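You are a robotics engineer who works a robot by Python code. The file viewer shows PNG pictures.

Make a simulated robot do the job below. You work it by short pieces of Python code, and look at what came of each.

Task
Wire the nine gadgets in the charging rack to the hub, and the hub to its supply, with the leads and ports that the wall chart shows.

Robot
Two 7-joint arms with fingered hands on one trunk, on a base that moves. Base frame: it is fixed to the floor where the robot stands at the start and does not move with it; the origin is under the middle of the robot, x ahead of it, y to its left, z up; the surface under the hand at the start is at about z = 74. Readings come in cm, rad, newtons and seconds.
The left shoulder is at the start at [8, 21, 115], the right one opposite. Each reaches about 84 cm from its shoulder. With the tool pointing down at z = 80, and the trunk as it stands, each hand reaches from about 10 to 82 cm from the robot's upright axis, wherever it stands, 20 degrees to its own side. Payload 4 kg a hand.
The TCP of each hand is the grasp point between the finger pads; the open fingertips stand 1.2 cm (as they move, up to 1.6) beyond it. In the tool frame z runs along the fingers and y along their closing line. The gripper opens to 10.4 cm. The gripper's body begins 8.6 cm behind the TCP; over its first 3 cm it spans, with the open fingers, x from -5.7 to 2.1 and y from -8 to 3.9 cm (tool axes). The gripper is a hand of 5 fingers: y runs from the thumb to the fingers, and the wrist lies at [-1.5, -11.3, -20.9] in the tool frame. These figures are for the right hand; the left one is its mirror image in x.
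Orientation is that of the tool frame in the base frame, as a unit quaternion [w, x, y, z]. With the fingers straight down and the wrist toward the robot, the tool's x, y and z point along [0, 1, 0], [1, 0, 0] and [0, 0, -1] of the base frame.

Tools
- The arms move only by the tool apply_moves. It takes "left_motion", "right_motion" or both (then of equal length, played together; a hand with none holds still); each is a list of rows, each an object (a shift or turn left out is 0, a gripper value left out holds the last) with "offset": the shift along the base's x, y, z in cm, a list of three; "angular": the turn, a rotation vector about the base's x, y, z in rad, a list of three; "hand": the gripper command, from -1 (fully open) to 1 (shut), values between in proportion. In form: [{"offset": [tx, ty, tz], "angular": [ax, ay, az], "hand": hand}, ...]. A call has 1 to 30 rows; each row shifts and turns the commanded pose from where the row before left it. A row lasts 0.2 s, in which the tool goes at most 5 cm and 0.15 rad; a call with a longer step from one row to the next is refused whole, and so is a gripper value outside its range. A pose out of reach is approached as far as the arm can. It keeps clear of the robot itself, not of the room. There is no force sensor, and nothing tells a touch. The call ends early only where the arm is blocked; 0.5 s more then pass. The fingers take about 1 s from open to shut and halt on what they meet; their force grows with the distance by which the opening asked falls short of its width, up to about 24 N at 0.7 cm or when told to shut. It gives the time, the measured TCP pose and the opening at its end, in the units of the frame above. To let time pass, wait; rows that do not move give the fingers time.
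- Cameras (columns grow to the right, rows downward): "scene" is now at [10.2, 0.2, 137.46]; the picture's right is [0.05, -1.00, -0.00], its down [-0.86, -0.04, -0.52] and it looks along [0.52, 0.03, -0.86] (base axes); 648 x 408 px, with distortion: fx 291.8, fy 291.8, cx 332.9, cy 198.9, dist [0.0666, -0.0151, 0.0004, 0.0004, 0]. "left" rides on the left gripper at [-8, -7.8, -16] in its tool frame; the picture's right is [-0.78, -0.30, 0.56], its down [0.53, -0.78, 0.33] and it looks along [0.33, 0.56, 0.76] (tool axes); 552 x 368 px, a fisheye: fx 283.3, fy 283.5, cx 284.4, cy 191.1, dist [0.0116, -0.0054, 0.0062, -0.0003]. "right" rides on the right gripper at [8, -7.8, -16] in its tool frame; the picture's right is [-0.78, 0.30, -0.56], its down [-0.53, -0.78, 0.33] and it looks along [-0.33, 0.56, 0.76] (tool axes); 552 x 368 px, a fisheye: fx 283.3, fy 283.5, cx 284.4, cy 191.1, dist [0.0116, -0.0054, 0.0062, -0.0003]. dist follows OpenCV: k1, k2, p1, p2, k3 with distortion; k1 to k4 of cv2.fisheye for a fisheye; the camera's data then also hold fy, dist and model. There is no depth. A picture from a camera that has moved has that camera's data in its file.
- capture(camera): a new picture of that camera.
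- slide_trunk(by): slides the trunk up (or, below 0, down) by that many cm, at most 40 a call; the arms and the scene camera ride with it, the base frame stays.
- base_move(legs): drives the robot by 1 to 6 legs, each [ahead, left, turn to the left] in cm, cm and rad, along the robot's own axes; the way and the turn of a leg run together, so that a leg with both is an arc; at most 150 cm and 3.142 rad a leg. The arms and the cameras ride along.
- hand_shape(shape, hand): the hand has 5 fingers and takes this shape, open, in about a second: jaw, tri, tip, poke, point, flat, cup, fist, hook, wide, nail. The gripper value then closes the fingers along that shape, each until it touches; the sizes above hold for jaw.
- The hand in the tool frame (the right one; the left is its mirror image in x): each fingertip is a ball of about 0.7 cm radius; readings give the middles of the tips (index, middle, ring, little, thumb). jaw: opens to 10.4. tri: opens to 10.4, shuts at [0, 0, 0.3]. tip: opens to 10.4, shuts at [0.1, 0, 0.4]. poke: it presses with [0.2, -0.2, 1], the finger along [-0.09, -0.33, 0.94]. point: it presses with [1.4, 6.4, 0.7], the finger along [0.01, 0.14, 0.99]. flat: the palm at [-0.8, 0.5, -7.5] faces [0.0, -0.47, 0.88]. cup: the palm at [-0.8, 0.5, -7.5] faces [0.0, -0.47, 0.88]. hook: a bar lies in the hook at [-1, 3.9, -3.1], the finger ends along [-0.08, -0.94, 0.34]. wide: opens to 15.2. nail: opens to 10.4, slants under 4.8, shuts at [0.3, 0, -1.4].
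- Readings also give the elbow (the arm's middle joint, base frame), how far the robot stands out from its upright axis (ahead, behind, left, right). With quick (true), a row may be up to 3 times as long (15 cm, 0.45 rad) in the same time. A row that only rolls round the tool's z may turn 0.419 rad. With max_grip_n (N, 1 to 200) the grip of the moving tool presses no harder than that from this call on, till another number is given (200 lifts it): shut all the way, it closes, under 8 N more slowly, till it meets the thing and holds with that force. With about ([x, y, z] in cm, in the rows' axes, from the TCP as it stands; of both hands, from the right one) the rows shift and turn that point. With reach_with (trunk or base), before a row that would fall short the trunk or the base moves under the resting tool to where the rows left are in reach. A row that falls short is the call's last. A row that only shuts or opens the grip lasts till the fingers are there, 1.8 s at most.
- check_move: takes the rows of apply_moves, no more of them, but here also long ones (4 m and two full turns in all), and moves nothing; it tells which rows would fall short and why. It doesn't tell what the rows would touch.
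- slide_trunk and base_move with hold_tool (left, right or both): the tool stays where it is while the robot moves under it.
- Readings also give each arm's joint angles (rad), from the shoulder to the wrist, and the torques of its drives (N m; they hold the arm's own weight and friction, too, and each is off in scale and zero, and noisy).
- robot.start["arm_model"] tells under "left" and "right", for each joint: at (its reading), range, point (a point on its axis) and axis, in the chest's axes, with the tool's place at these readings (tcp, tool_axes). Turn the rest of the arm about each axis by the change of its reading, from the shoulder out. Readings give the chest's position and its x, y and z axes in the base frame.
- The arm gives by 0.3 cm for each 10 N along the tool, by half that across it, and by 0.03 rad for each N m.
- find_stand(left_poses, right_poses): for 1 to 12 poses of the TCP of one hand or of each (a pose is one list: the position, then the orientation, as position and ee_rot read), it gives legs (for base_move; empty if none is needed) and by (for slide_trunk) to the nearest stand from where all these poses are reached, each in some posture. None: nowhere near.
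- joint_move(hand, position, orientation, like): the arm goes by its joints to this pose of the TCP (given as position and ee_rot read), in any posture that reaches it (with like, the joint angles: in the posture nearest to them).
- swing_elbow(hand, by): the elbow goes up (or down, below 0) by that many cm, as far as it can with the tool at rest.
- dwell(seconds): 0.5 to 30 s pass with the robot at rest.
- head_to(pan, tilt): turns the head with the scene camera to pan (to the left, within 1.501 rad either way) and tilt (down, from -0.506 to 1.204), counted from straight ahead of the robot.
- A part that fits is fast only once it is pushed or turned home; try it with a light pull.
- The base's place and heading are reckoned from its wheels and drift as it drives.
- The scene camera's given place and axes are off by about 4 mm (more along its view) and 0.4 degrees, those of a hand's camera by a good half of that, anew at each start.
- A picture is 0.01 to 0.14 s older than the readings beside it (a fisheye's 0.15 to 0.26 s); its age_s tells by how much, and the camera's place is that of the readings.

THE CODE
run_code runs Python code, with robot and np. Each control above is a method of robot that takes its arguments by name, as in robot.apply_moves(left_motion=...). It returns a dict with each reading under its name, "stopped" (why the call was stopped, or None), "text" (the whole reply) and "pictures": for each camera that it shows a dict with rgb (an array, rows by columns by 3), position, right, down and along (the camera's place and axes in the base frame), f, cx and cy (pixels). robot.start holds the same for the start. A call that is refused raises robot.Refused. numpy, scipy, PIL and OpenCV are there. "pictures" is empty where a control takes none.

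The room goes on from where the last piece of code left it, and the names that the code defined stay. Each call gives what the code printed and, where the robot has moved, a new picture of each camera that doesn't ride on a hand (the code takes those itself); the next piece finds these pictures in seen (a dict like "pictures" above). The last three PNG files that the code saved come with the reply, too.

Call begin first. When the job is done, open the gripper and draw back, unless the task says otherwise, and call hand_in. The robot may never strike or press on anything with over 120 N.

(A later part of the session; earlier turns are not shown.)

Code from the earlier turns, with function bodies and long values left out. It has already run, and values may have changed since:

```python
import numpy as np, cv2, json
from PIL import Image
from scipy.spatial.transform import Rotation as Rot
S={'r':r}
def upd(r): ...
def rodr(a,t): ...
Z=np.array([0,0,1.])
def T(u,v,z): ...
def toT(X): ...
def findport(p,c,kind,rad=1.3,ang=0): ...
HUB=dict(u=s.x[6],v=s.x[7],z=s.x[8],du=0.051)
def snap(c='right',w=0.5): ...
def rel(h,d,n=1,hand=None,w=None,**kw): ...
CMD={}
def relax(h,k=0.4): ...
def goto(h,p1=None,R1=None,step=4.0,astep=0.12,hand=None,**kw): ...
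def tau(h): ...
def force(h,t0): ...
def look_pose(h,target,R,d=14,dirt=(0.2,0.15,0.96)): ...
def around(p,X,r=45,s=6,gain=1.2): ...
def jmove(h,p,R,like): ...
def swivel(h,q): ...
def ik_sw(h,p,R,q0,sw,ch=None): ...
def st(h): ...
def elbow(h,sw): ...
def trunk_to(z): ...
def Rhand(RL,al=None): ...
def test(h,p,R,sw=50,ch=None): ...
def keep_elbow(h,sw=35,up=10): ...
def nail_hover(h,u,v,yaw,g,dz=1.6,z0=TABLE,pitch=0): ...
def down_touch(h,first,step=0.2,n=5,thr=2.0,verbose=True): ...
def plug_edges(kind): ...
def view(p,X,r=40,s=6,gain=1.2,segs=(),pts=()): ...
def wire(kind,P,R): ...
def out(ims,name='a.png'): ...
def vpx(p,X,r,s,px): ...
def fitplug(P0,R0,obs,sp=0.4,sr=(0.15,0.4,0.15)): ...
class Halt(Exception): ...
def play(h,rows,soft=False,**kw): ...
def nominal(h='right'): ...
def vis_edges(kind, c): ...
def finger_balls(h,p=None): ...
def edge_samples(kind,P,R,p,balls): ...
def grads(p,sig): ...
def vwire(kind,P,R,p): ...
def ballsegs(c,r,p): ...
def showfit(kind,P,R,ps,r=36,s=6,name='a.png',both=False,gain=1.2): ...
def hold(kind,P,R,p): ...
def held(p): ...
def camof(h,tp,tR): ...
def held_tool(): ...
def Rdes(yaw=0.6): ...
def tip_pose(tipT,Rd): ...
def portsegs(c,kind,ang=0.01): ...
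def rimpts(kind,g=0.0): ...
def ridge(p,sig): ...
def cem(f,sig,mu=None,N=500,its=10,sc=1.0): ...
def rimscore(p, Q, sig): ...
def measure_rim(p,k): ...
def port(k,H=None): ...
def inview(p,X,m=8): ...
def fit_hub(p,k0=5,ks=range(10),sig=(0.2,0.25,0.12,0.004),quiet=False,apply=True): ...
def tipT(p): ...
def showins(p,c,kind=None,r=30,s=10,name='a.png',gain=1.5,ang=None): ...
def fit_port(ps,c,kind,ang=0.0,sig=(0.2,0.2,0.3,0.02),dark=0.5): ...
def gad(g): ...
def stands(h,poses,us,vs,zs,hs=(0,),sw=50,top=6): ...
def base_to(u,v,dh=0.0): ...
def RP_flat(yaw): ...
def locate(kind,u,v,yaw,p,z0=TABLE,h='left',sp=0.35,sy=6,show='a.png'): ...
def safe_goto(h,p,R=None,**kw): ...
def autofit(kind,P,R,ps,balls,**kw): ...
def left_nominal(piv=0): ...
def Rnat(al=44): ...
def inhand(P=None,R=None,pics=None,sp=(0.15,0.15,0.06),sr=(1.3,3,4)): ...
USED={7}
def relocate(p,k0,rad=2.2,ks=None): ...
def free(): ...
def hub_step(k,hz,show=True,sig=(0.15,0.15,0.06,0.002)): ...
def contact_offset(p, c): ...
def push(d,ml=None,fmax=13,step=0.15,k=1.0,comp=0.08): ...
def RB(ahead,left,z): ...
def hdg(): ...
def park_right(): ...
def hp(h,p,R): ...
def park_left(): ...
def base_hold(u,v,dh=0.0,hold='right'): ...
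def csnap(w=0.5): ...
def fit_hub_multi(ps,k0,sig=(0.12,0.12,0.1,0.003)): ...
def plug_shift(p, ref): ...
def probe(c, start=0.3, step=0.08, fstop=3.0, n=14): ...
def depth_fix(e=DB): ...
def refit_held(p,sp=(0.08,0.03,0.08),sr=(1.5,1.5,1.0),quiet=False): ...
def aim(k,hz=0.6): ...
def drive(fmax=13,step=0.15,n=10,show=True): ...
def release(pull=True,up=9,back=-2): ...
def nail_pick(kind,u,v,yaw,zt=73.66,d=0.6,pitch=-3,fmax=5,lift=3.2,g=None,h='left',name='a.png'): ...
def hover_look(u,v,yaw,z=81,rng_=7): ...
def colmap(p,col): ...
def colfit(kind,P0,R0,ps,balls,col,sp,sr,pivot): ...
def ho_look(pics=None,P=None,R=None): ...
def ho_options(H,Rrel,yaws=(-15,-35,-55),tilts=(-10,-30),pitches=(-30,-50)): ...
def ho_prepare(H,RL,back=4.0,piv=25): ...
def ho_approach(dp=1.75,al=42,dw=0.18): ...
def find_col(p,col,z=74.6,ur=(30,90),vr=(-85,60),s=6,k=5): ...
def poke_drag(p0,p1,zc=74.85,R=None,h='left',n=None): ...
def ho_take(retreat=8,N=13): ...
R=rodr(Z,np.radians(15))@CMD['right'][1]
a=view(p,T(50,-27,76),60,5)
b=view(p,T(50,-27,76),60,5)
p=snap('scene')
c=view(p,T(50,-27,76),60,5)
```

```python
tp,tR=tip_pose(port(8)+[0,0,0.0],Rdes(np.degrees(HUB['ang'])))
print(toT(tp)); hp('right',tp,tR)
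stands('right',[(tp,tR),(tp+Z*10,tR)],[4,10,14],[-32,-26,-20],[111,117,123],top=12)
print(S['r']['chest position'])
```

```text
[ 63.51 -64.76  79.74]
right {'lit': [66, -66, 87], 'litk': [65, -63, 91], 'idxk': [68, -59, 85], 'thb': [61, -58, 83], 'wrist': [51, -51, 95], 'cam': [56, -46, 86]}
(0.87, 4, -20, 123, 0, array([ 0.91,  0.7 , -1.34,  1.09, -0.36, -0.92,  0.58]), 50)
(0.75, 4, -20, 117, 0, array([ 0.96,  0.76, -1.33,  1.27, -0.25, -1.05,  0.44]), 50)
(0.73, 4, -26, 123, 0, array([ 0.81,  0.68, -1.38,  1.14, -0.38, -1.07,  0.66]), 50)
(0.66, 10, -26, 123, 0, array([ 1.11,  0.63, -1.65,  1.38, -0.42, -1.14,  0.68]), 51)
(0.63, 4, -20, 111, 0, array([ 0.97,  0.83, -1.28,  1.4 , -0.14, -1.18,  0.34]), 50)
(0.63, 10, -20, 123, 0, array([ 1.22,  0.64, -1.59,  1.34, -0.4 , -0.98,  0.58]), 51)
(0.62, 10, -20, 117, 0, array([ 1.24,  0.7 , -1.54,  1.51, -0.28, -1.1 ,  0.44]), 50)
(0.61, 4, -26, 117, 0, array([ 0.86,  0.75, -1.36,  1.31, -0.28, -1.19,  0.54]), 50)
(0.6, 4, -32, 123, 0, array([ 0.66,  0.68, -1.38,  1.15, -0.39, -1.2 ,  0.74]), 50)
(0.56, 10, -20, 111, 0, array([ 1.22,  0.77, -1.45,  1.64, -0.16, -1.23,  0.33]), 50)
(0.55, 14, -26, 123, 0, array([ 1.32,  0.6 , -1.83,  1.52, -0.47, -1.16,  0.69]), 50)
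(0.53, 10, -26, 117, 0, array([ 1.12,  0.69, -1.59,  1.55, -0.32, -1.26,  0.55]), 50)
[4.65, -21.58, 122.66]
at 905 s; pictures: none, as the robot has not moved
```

```python
base_hold(4,-22)
print(test('right',tp,tR))
safe_goto('right',T(54,-58,100),tR,step=2,astep=0.08); st('right')
safe_goto('right',tp+T(-2,-1,10),tR,step=2); st('right'); p=csnap(); refit_held(p); relocate(p,8)
Image.fromarray(p['rgb']).resize((1104,736),Image.LANCZOS).save('b.png'); showins(p,port(8),r=60,s=5)
```

```text
base (array([  3.78, -22.31]), np.float64(-0.00886232791552935))
(True, array([ 0.83,  0.71, -1.32,  1.08, -0.36, -0.97,  0.6 ]), 1.04, 50)
right tcp [ 54.09 -58.   100.22] q [ 0.96  1.56 -1.86  1.93  0.45 -1.57  1.03] elb [ 26.9  -69.19 122.94] sw 99 open 0.15
right tcp [ 61.43 -65.62  89.76] q [ 0.93  1.39 -2.01  1.45  0.28 -1.17  1.02] elb [ 28.11 -68.25 117.89] sw 102 open 0.15
autofit shift [-0.06 -0.01 -0.06] rot [ 0.28  1.27 -0.18] ax -0.00 score 13.0
coarse [-0.03 -0.31  0.  ] 5.7
hub shift [ 0.07 -0.03 -0.18] ang -0.62 {5: 19.0, 6: 16.0, 8: 10.0}
at 915 s; pictures: scene, b.png, a.png
```

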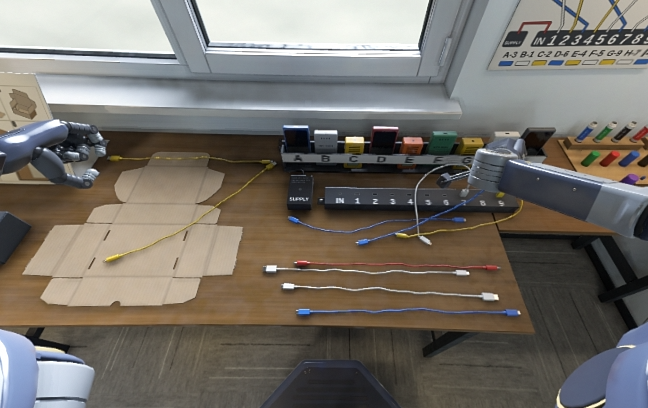

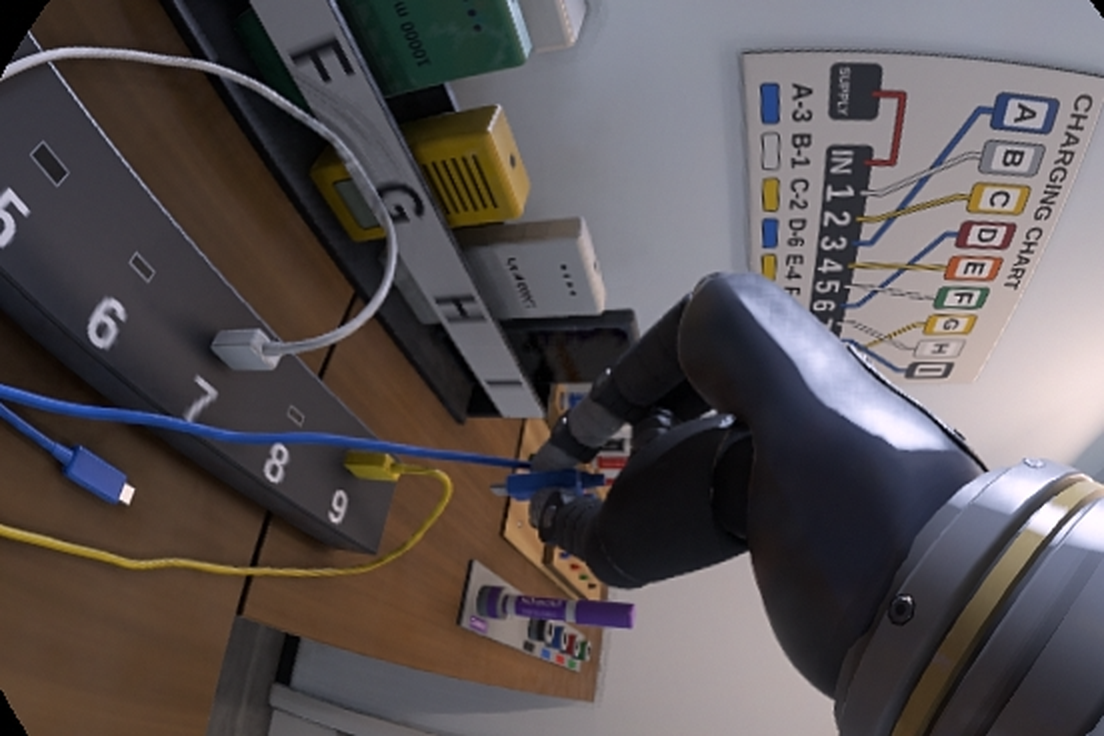

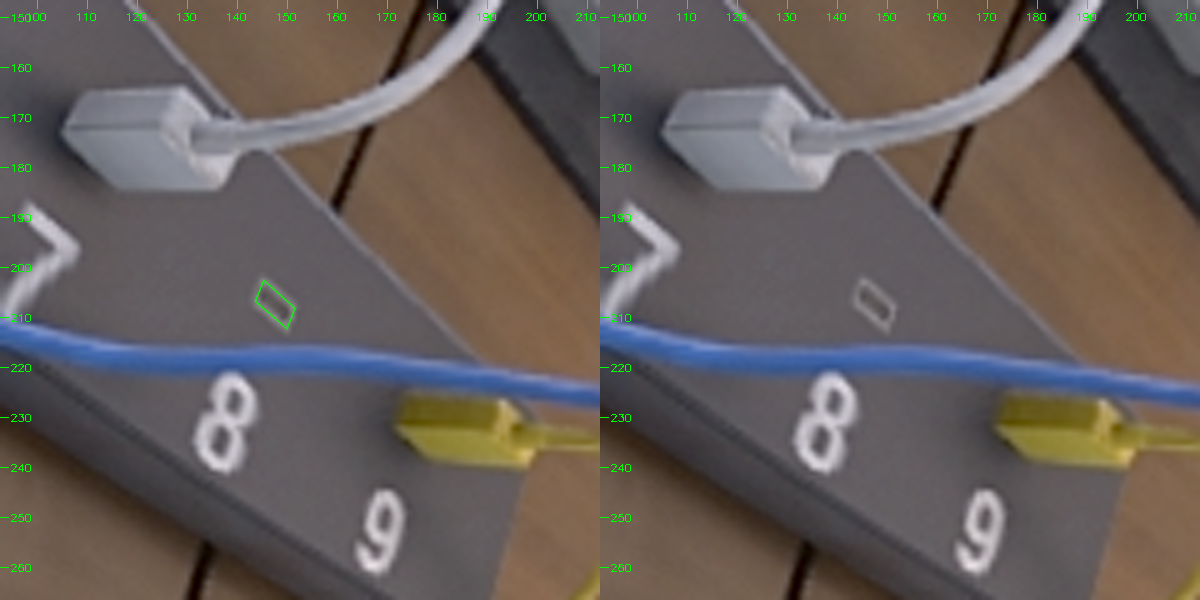

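```python
ps=[p]
for d in [(0,0,6.5),(0.3,0,3.5)]:
    t,R=tip_pose(port(8)+d,Rdes(np.degrees(HUB['ang']))); safe_goto('right',t,R,step=1.5); ps.append(csnap())
fit_hub_multi(ps,8); p=ps[-1]; refit_held(p); showins(p,port(8)+[0,0,0],r=60,s=6); print(S['r']['right_opening'],S['r']['right_fingertips'][0],S['r']['right_fingertips'][4])
```

```text
hub shift [ 0.18 -0.01 -0.04] ang -0.88 [(8, 1), (8, 5), (8, 3)]
autofit shift [-0.   -0.   -0.05] rot [-0.4   1.58 -0.19] ax 0.00 score 12.2
0.15 [0.23, 0.51, 0.39] [-0.17, -1.17, 0.18]
at 918 s; pictures: scene, a.png
```

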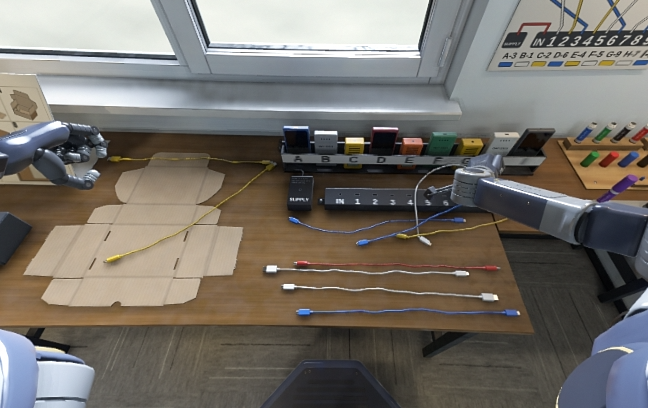

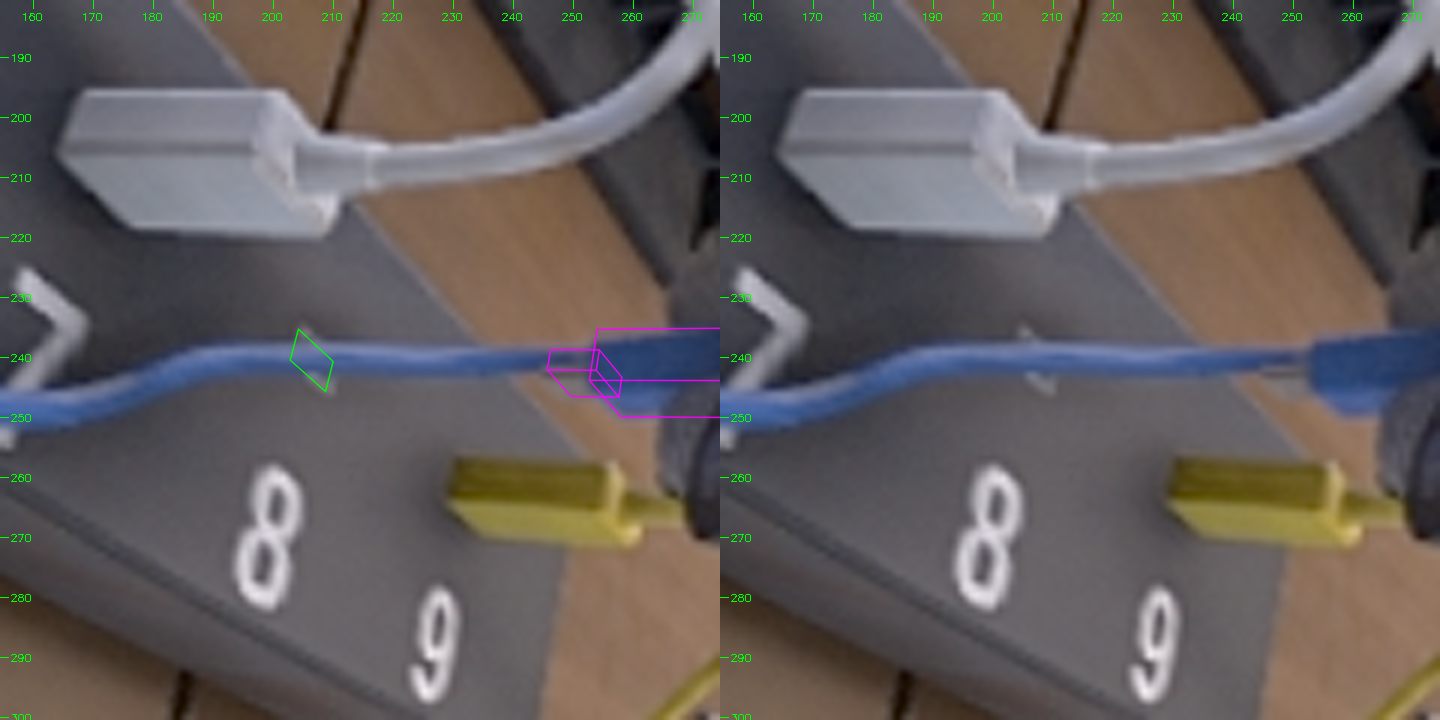

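```python
rel('right',(-7.5,-2,0.5),6); rel('right',(0,0,-3),3); a=csnap()
rel('right',(0,0,0.6),1); rel('right',(7.2,2,0),7); p=csnap()
out([view(q,held(q)[0],90,4,1.5) for q in (a,p)],'b.png'); print(tipT(p)-port(8))
```

```text
[-0.31  0.    1.59]
at 924 s; pictures: scene, b.png
```

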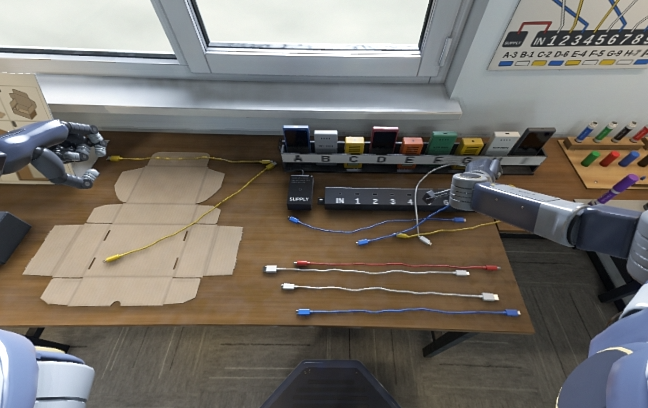

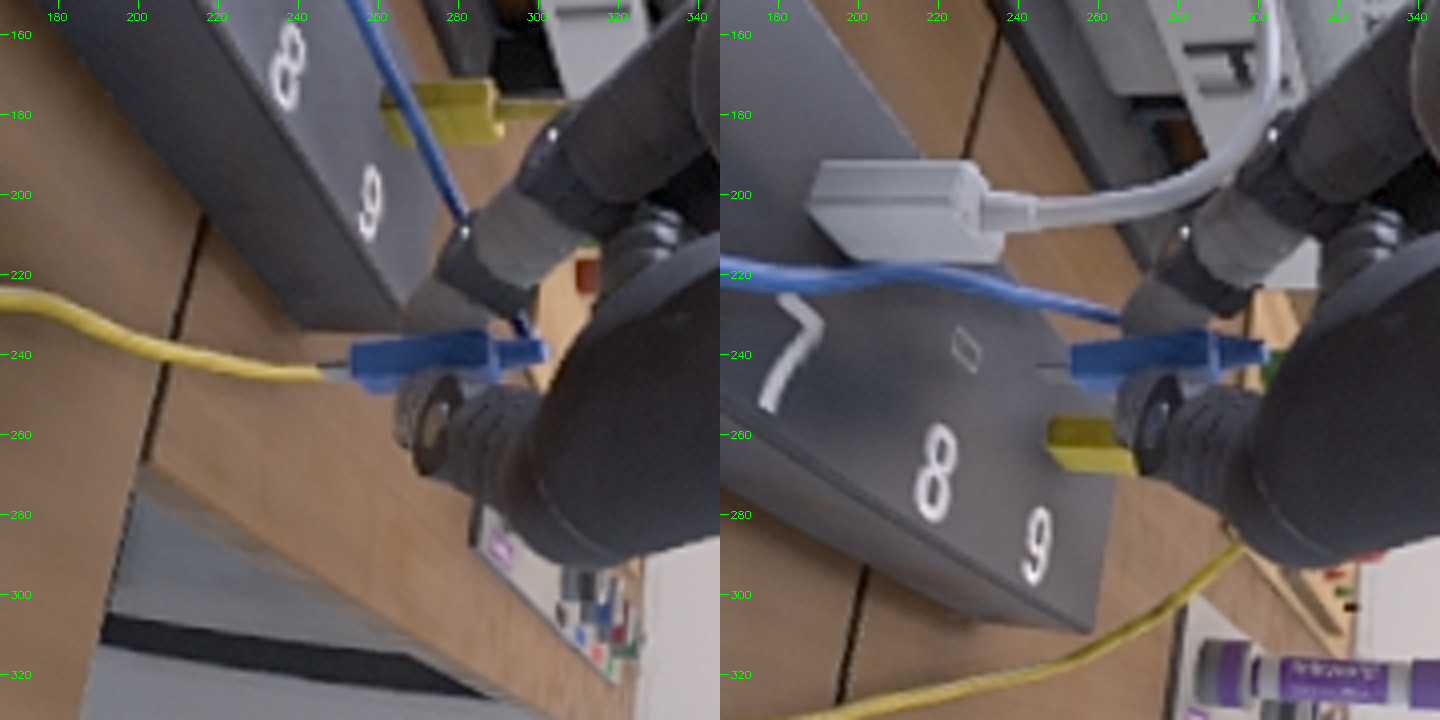

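```python
for q in (a,p,p): refit_held(q,sp=(0.06,0.02,0.08),sr=(1.5,3.5,1.0))
ps=[ps[0],a,p]; fit_hub_multi(ps,8); c,sc=findport(p,port(8),'C',0.3); print(c-port(8),sc)
Pt,Rt=held_tool(); print('rot vs natural',np.degrees(Rot.from_matrix(Rnat(42).T@Rt).as_rotvec()))
showins(p,port(8)+[0,0,1.2],r=36,s=10)
```

```text
autofit shift [-0.01  0.    0.01] rot [-0.5   4.65 -0.01] ax 0.00 score 14.5
autofit shift [-0.02  0.    0.03] rot [-0.43  1.16  0.07] ax -0.00 score 13.7
autofit shift [-0.    0.    0.01] rot [-0.49  0.22  0.06] ax -0.00 score 14.0
hub shift [-0.04 -0.06 -0.26] ang -0.69 [(8, 4), (8, 1), (8, 5)]
[ 0.03 -0.12  0.  ] 20.553985595703125
rot vs natural [-1.96 10.76 -0.27]
at 924 s; pictures: a.png
```

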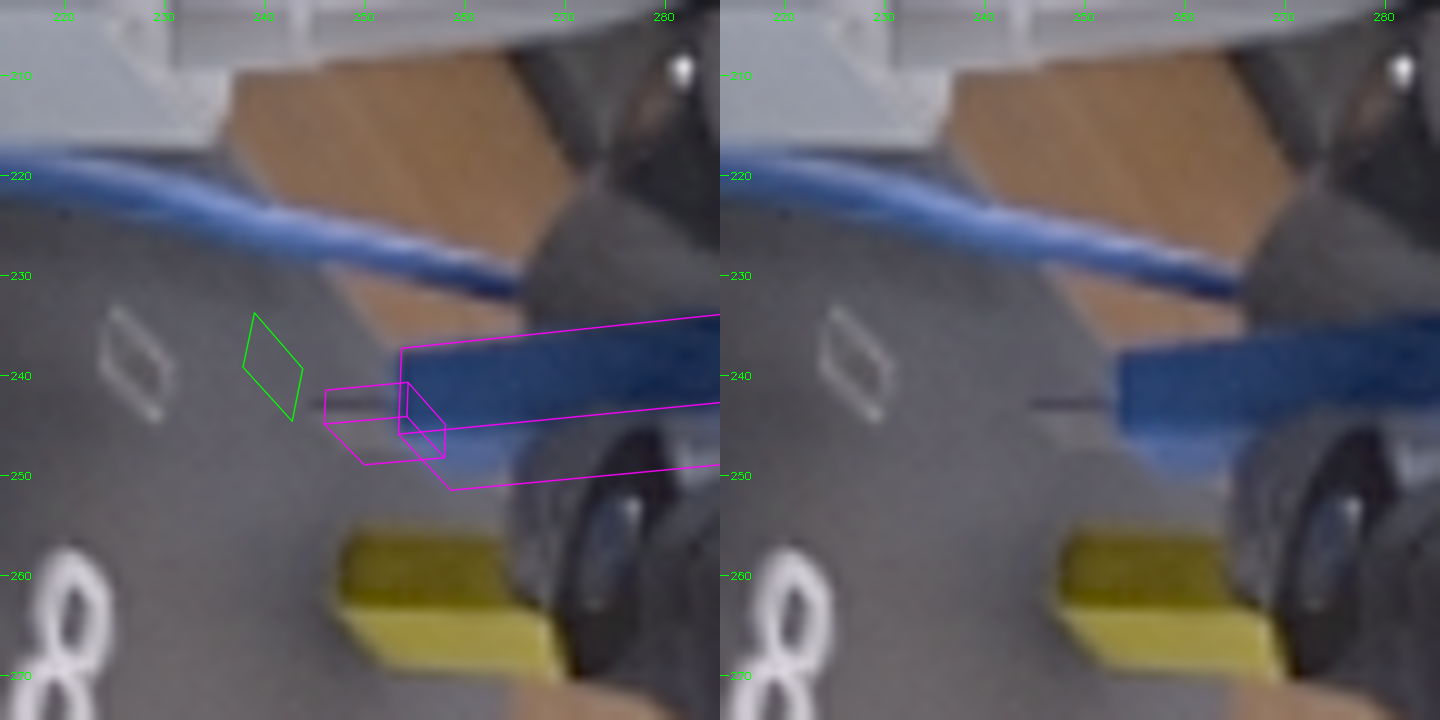

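```python
def triport(ps,c,kind,ang=None,rad=0.5):
    ang=HUB['ang'] if ang is None else ang; A=np.zeros((3,3)); b=np.zeros(3); rays=[]
    for p in ps:
        q,sc=findport(p,c,kind,rad,ang); o=toT(p['position']); d=(q-o)/np.linalg.norm(q-o); rays.append((o,d,sc))
    for it in range(3):
        A=np.zeros((3,3)); b=np.zeros(3)
        for o,d,sc in rays:
            w=max(sc,1)*(1 if it==0 else 1/(1+(np.linalg.norm(np.cross(X-o,d))/0.06)**2)); M=np.eye(3)-np.outer(d,d); A+=w*M; b+=w*M@o
        X=np.linalg.solve(A,b)
    print('tri',X,'d',X-c,'res',np.round([np.linalg.norm(np.cross(X-o,d)) for o,d,_ in rays],3).tolist(),'sc',[round(r[2]) for r in rays]); return X
t,R=tip_pose(port(8)+[0,0,2.2],Rdes(np.degrees(HUB['ang']))); safe_goto('right',t,R,step=1,astep=0.05); st('right')
ps=[csnap()]
for d in [(-3,0,0),(0,0,5),(3,0,0),(0,0,-5)]:
    rel('right',d,4); ps.append(csnap(0.7))
X=triport(ps,port(8),'C'); X6=triport([q for q in ps if inview(q,T(*port(6)),12)[0]],port(6),'C')
out([view(q,T(*X),30,5,1.6,segs=[(portsegs(X,'C'),(0,255,0))]) for q in ps])
```

```text
right tcp [ 63.72 -64.95  81.57] q [ 0.83  1.15 -2.07  1.18 -0.04 -1.1   1.31] elb [ 28.94 -64.77 111.07] sw 100 open 0.15
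tri [ 63.5  -64.88  77.06] d [-0.14  0.29  0.26] res [0.066, 0.118, 0.352, 0.147, 0.105] sc [16, 12, 10, 19, 7]
tri [ 63.48 -54.75  77.28] d [-0.27  0.43  0.49] res [0.072, 0.106, 0.043, 0.08, 0.179] sc [41, 37, 59, 55, 37]
at 933 s; pictures: scene, a.png
```

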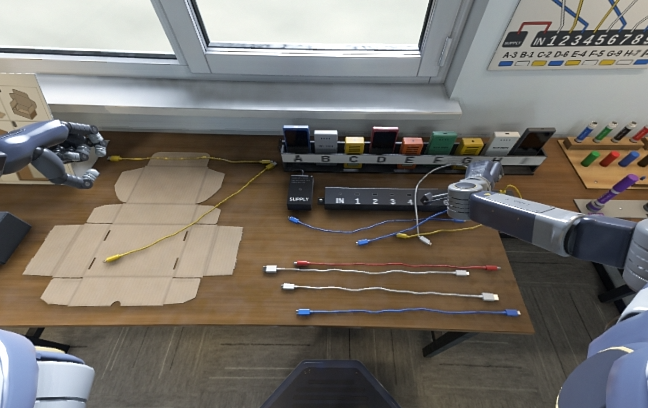

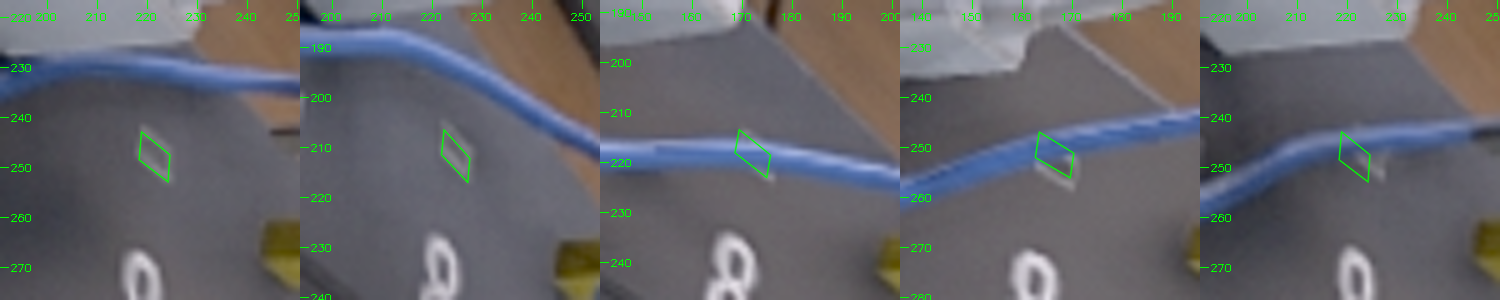

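```python
HUB['c']=HUB['c']+(np.array([63.5,-64.9,77.08])-port(8))
rel('right',(-5.5,-1,0),5); rel('right',(0,0,-1.2),2); rel('right',(5.5,1,0),6); p=csnap()
refit_held(p,sp=(0.06,0.02,0.08),sr=(1.0,2.5,1.0)); c,sc=findport(p,port(8),'C',0.4); print(c-port(8),sc,c-tipT(p))
showins(p,c,r=36,s=10)
```

```text
autofit shift [ 0.02 -0.   -0.01] rot [-0.42 -0.33 -0.09] ax -0.00 score 13.9
[ 0.27 -0.12  0.  ] 8.84952163696289 [ 0.13  0.12 -0.74]
at 938 s; pictures: scene, a.png
```

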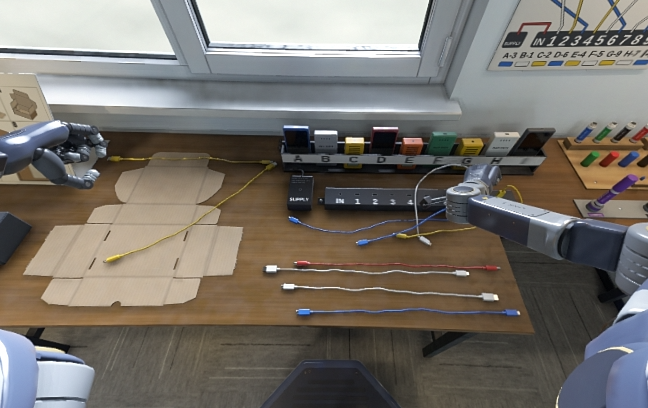

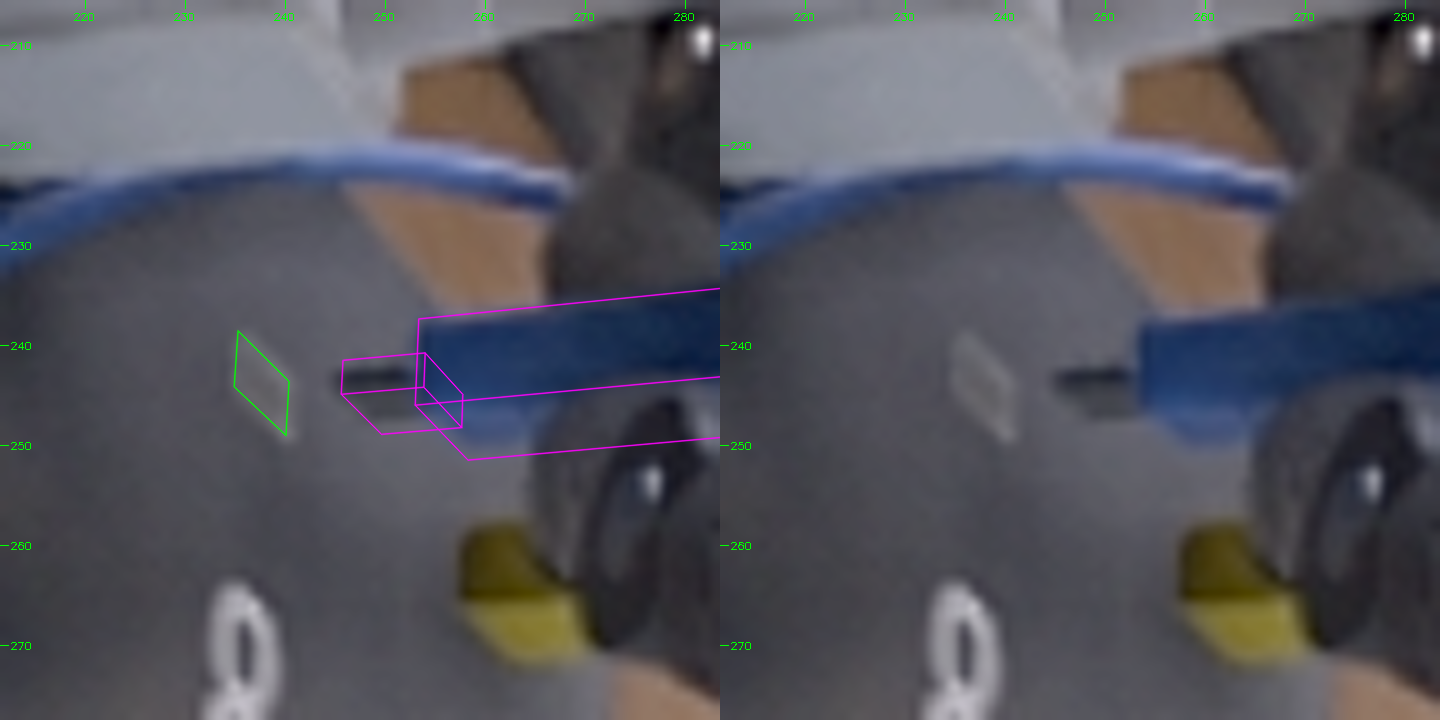

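```python
log=probe(c+[-0.04,0,0],start=0.25,step=0.1,fstop=2.5,n=9); showins(S['last'],c,r=30,s=12)
```

```text
[[ 0.15  0.05 -0.05]
 [ 1.43  1.26  4.59]
 [ 0.62  0.62  1.12]
 [-0.12  0.   -0.12]]
at 942 s; pictures: scene, a.png
```

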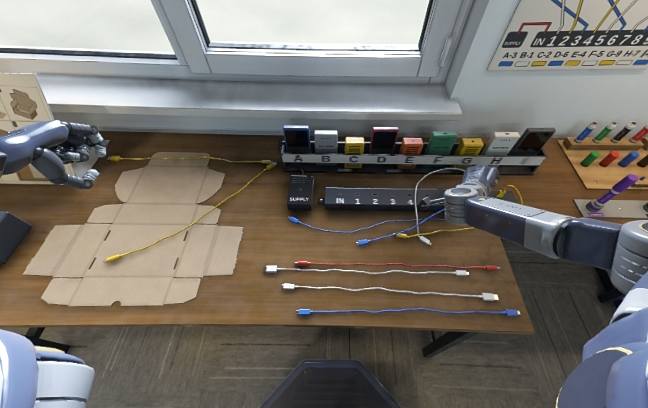

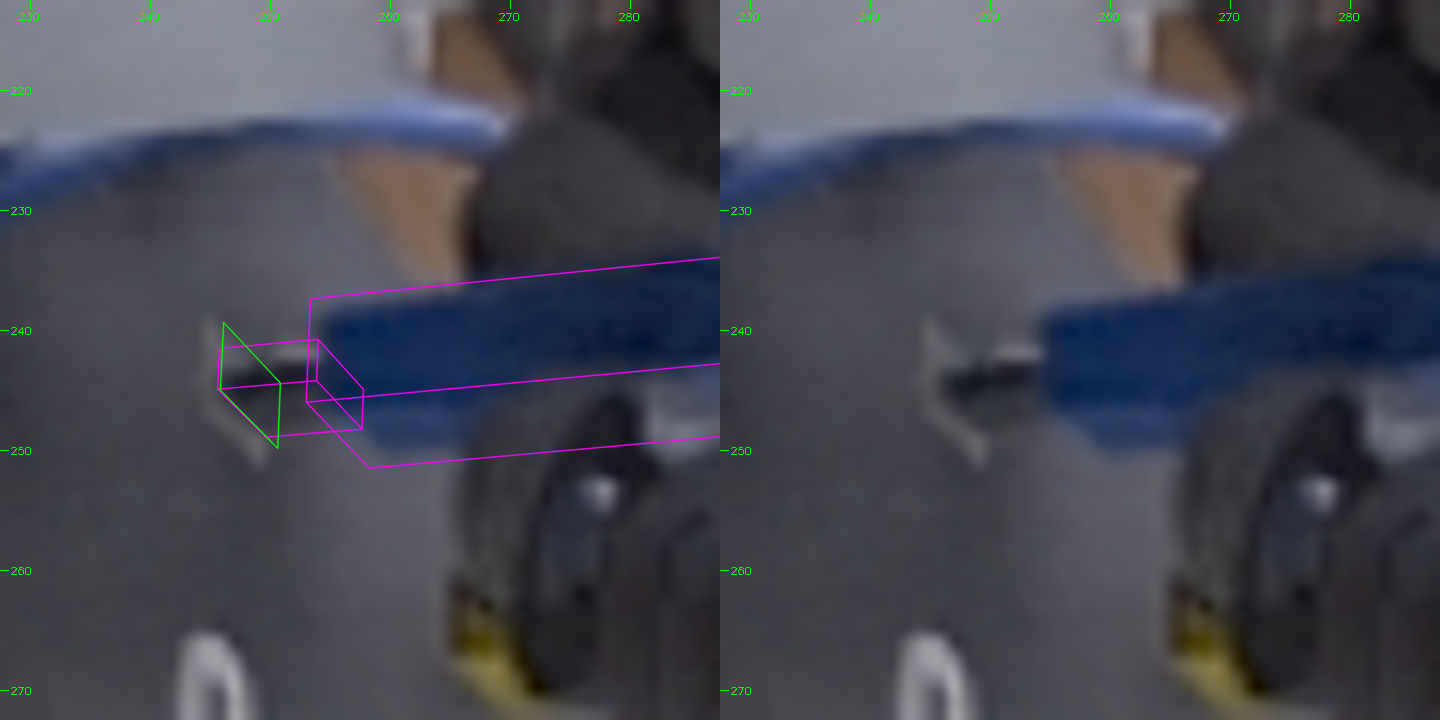

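```python
c2=c+[-0.13,0.19,0.1]
log=probe(c2,start=0.25,step=0.1,fstop=2.5,n=9); showins(S['last'],c2,r=30,s=12)
```

```text
[[ 0.15  0.05 -0.05 -0.15]
 [ 0.36  0.14  1.76  2.98]
 [ 0.    0.12  0.62  0.75]
 [ 0.    0.    0.   -0.25]]
at 948 s; pictures: scene, a.png
```

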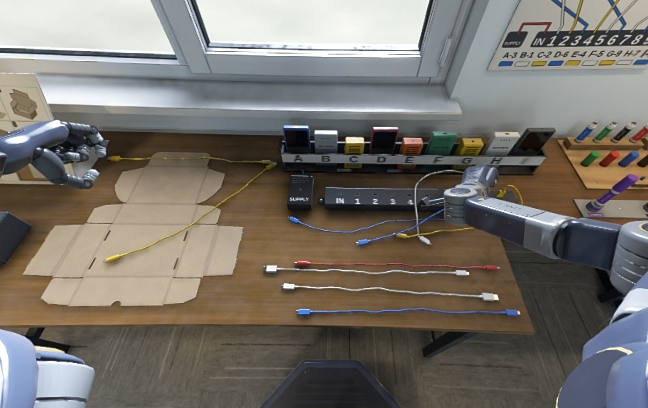

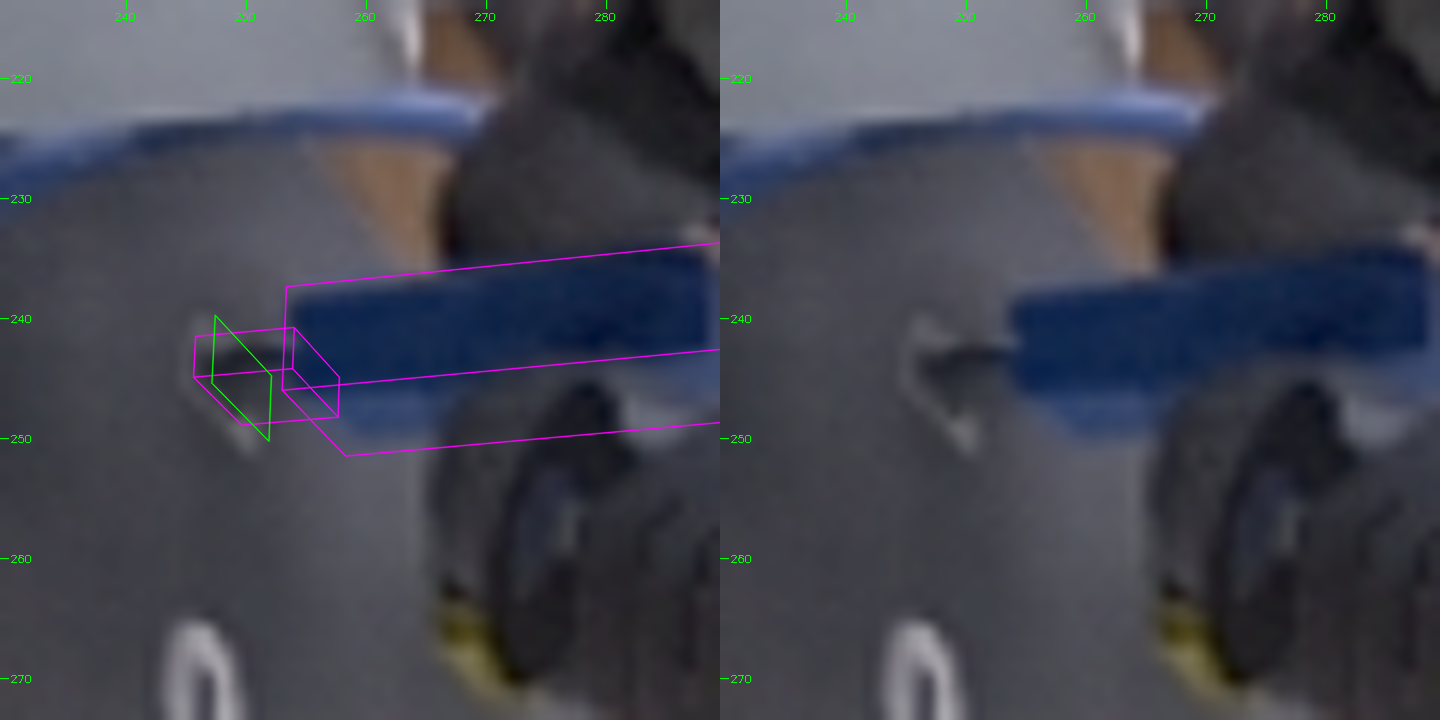

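```python
drive(fmax=7.5,step=0.12,n=10)
```

```text
[[79.39 79.27 79.15 79.03 78.91]
 [ 2.87  4.24  4.97  5.9   7.98]
 [ 0.75  1.38  1.38  2.25  2.25]
 [ 0.38  0.62  0.    0.62  0.88]]
at 953 s; pictures: scene, a.png
```

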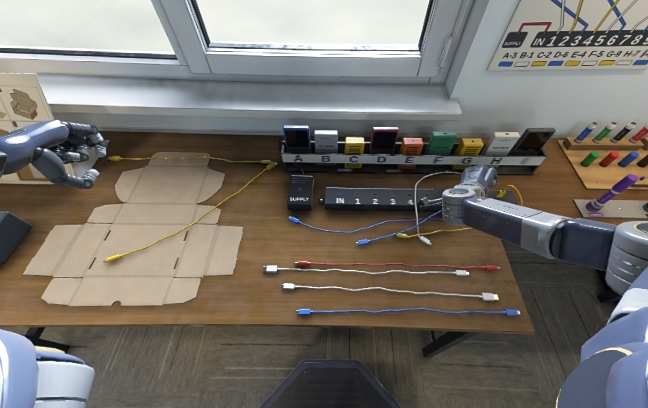

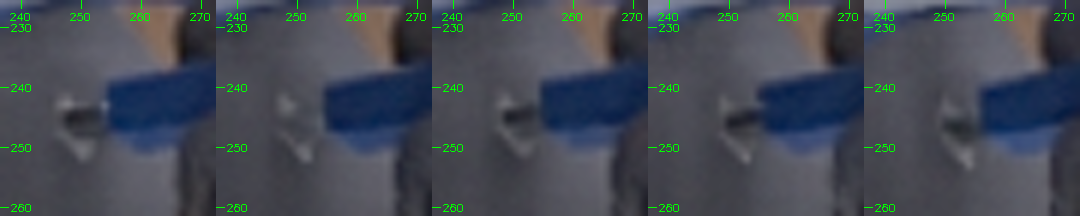

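```python
drive(fmax=11.5,step=0.12,n=8); print(S['r']['right_opening'],S['r']['right_fingertips'][0],S['r']['right_fingertips'][4]); showins(S['last'],c2,r=30,s=12,name='b.png')
```

```text
[[78.79 78.67 78.55]
 [ 8.93  9.39 11.54]
 [ 3.    4.    5.25]
 [ 0.5   0.62  0.12]]
0.18 [0.23, 0.51, 0.39] [-0.51, -0.91, 0.13]
at 956 s; pictures: scene, a.png, b.png
```

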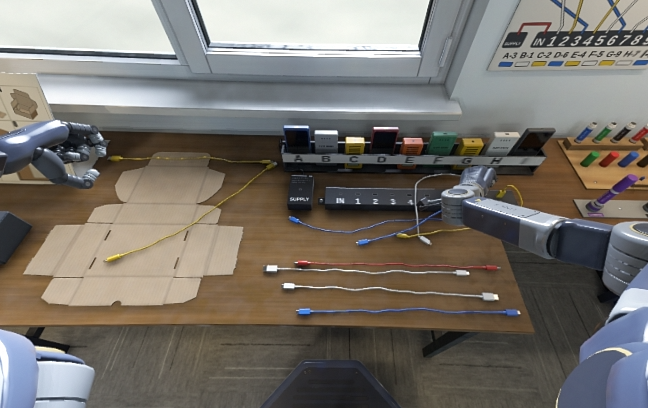

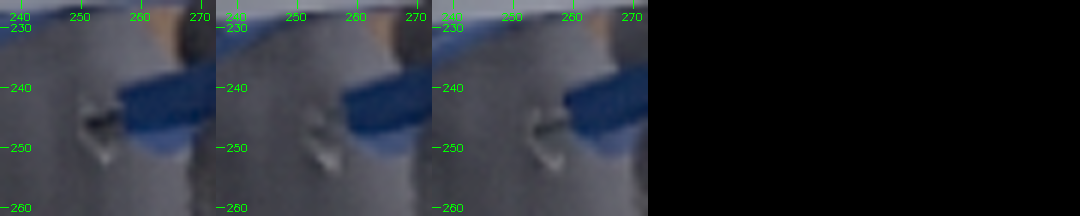

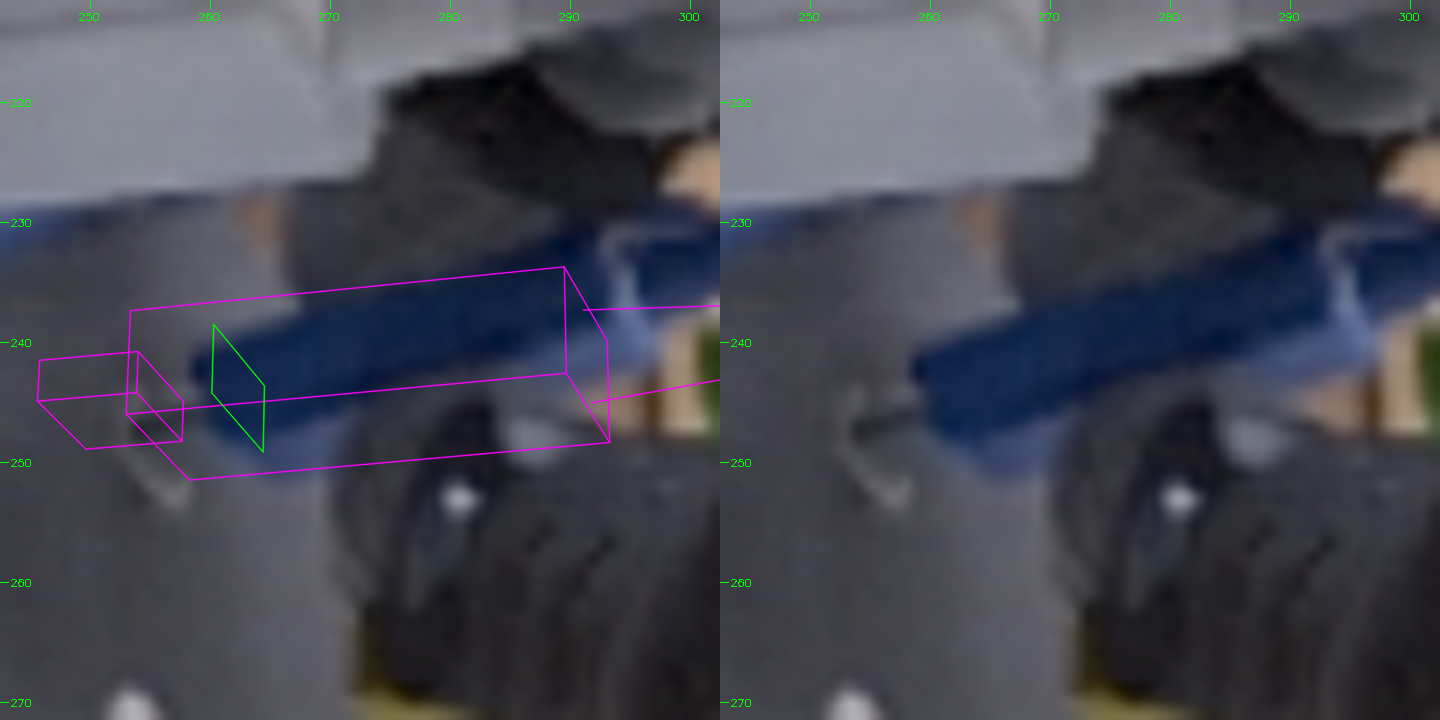

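```python
def vline(p,c,h=3.2): return np.array([[T(*c),T(*c)+Z*h]])
def look_in(c,r=30,s=8):
    p=csnap(); f=force('right',S['t0']); print('F',f,'thumb',S['r']['right_fingertips'][4],'idx',S['r']['right_fingertips'][0]); S['last']=p
    return view(p,held(p)[0]+Z*0.6,r,s,1.6,segs=[(vline(p,c+[0,0,0.3]),(0,255,0))])
ims=[look_in(c2)]
rel('right',(0,0,0.2)); rel('right',(-0.2,0,0)); ims.append(look_in(c2))
rel('right',(-0.2,0,0)); ims.append(look_in(c2)); out(ims)
```

```text
F [ 0.92  2.25 10.67] thumb [-0.51, -0.91, 0.13] idx [0.25, 0.59, 0.48]
F [3.49 1.4  8.01] thumb [-0.51, -0.91, 0.13] idx [0.28, 0.66, 0.48]
F [3.5  1.09 7.83] thumb [-0.37, -0.76, 0.07] idx [0.28, 0.66, 0.48]
at 960 s; pictures: scene, a.png
```

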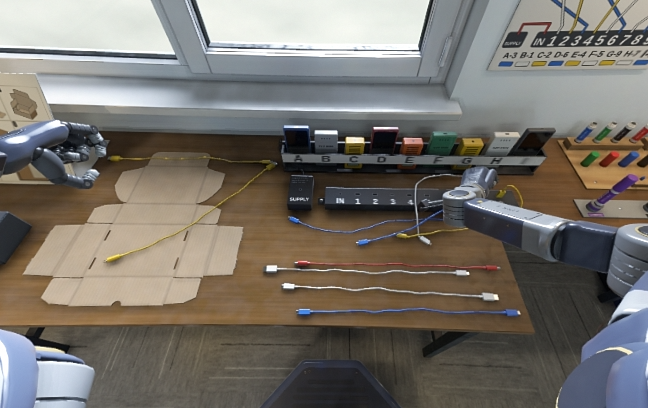

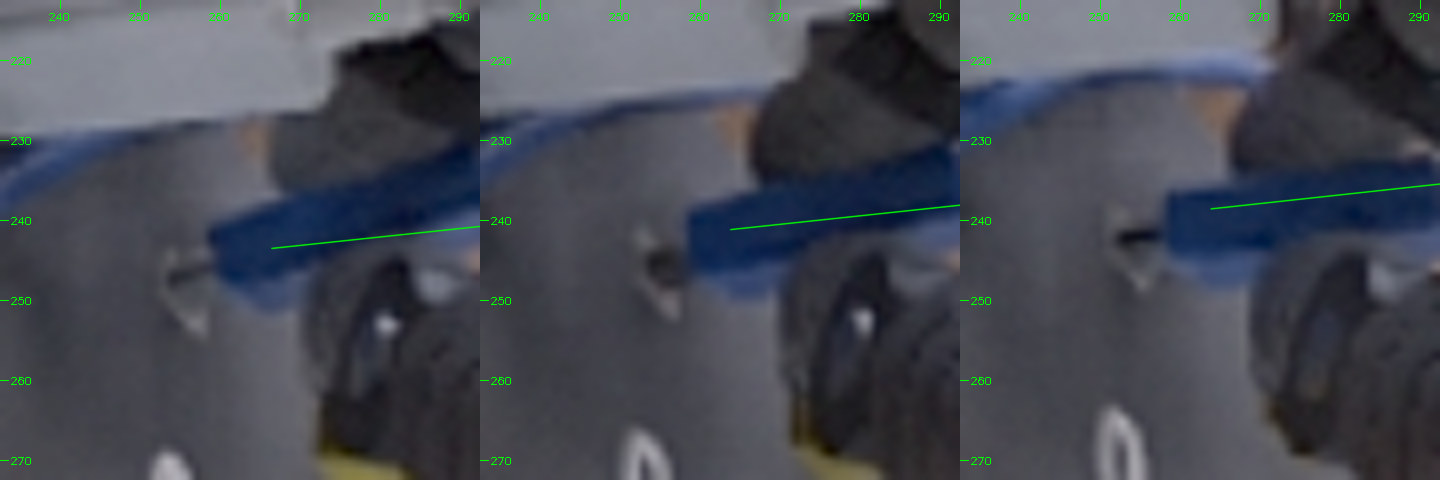

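```python
ims=[]
for i in range(3):
    rel('right',(-0.04,0.03,-0.13)); ims.append(look_in(c2))
out(ims)
```

```text
F [4.09 0.71 9.63] thumb [-0.37, -0.76, 0.07] idx [0.28, 0.66, 0.48]
F [ 3.19  0.78 10.64] thumb [-0.37, -0.76, 0.07] idx [0.28, 0.66, 0.48]
F [ 4.11  0.69 11.27] thumb [-0.37, -0.76, 0.07] idx [0.23, 0.78, 0.46]
at 963 s; pictures: scene, a.png
```

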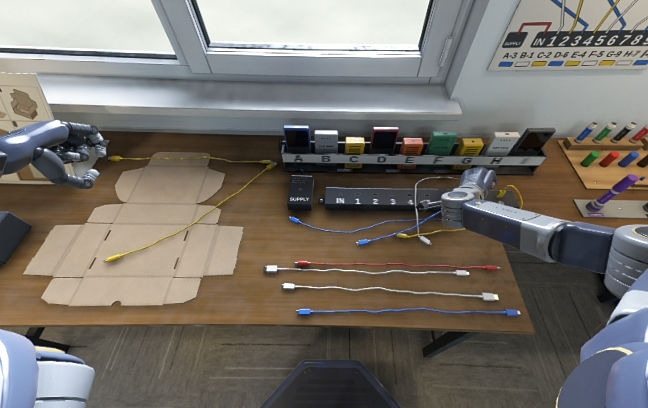

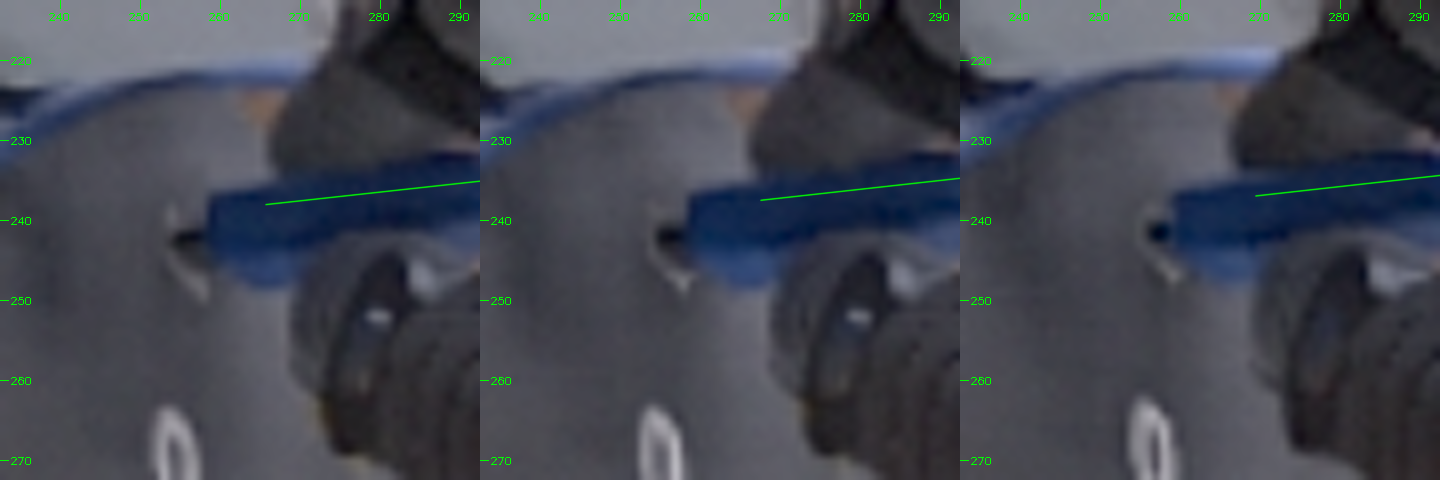

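```python
ims=[]
for i in range(3):
    rel('right',(0.0,0.02,-0.13)); ims.append(look_in(c2))
    if force('right',S['t0'])[2]>14.5: break
out(ims)
```

```text
F [4.55 0.43 8.82] thumb [-0.37, -0.76, 0.07] idx [0.23, 0.78, 0.46]
F [ 6.9  -1.23  9.59] thumb [-0.44, -0.64, 0.16] idx [0.23, 0.78, 0.46]
F [ 5.01 -0.29 11.74] thumb [-0.44, -0.64, 0.16] idx [0.23, 0.78, 0.46]
at 966 s; pictures: scene, a.png
```

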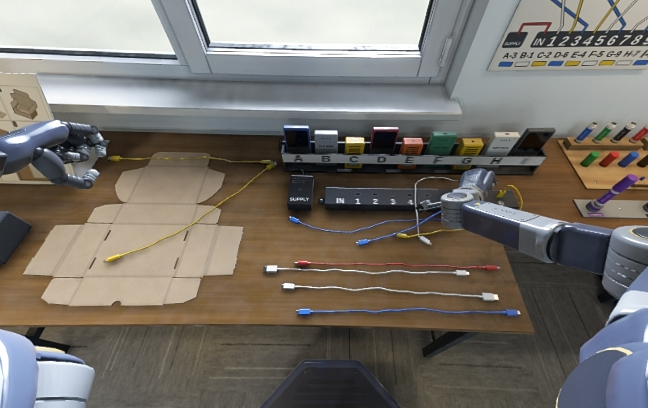

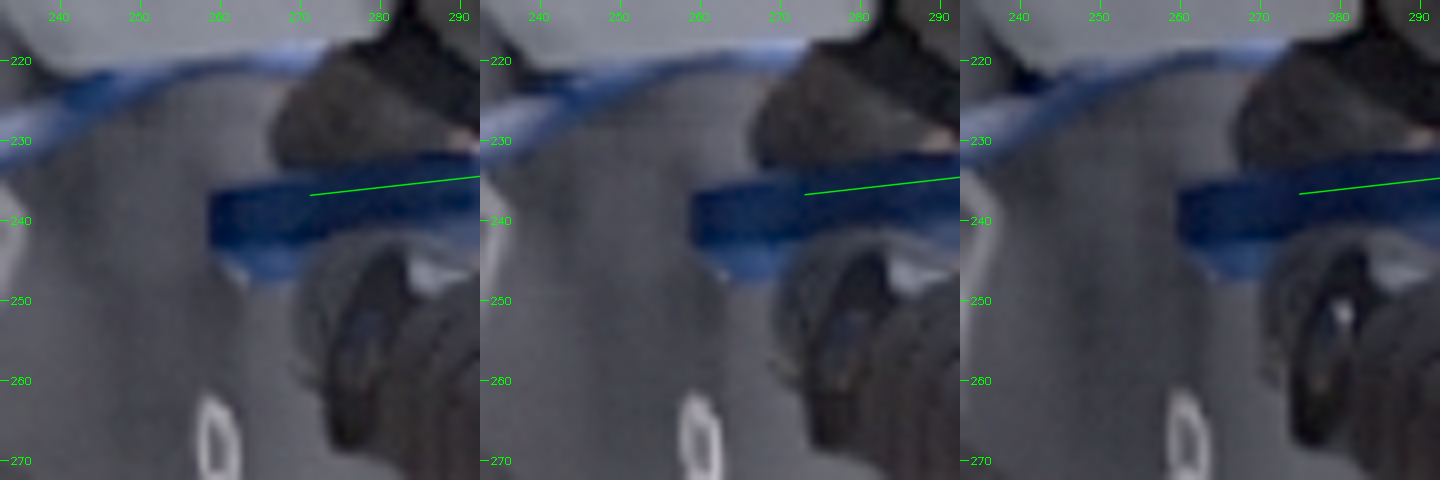

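```python
rel('right',(0.15,0,0.2)); p=release(); USED.add(8); st('right')
```

```text
pull [6.2, 3.5, 1.9, -0.1, -2.7]
right tcp [ 60.99 -62.47  90.13] q [ 0.93  1.3  -2.01  1.53  0.07 -1.3   1.19] elb [ 27.24 -68.01 115.31] sw 97 open 2.54
at 976 s; pictures: scene, a.png
```

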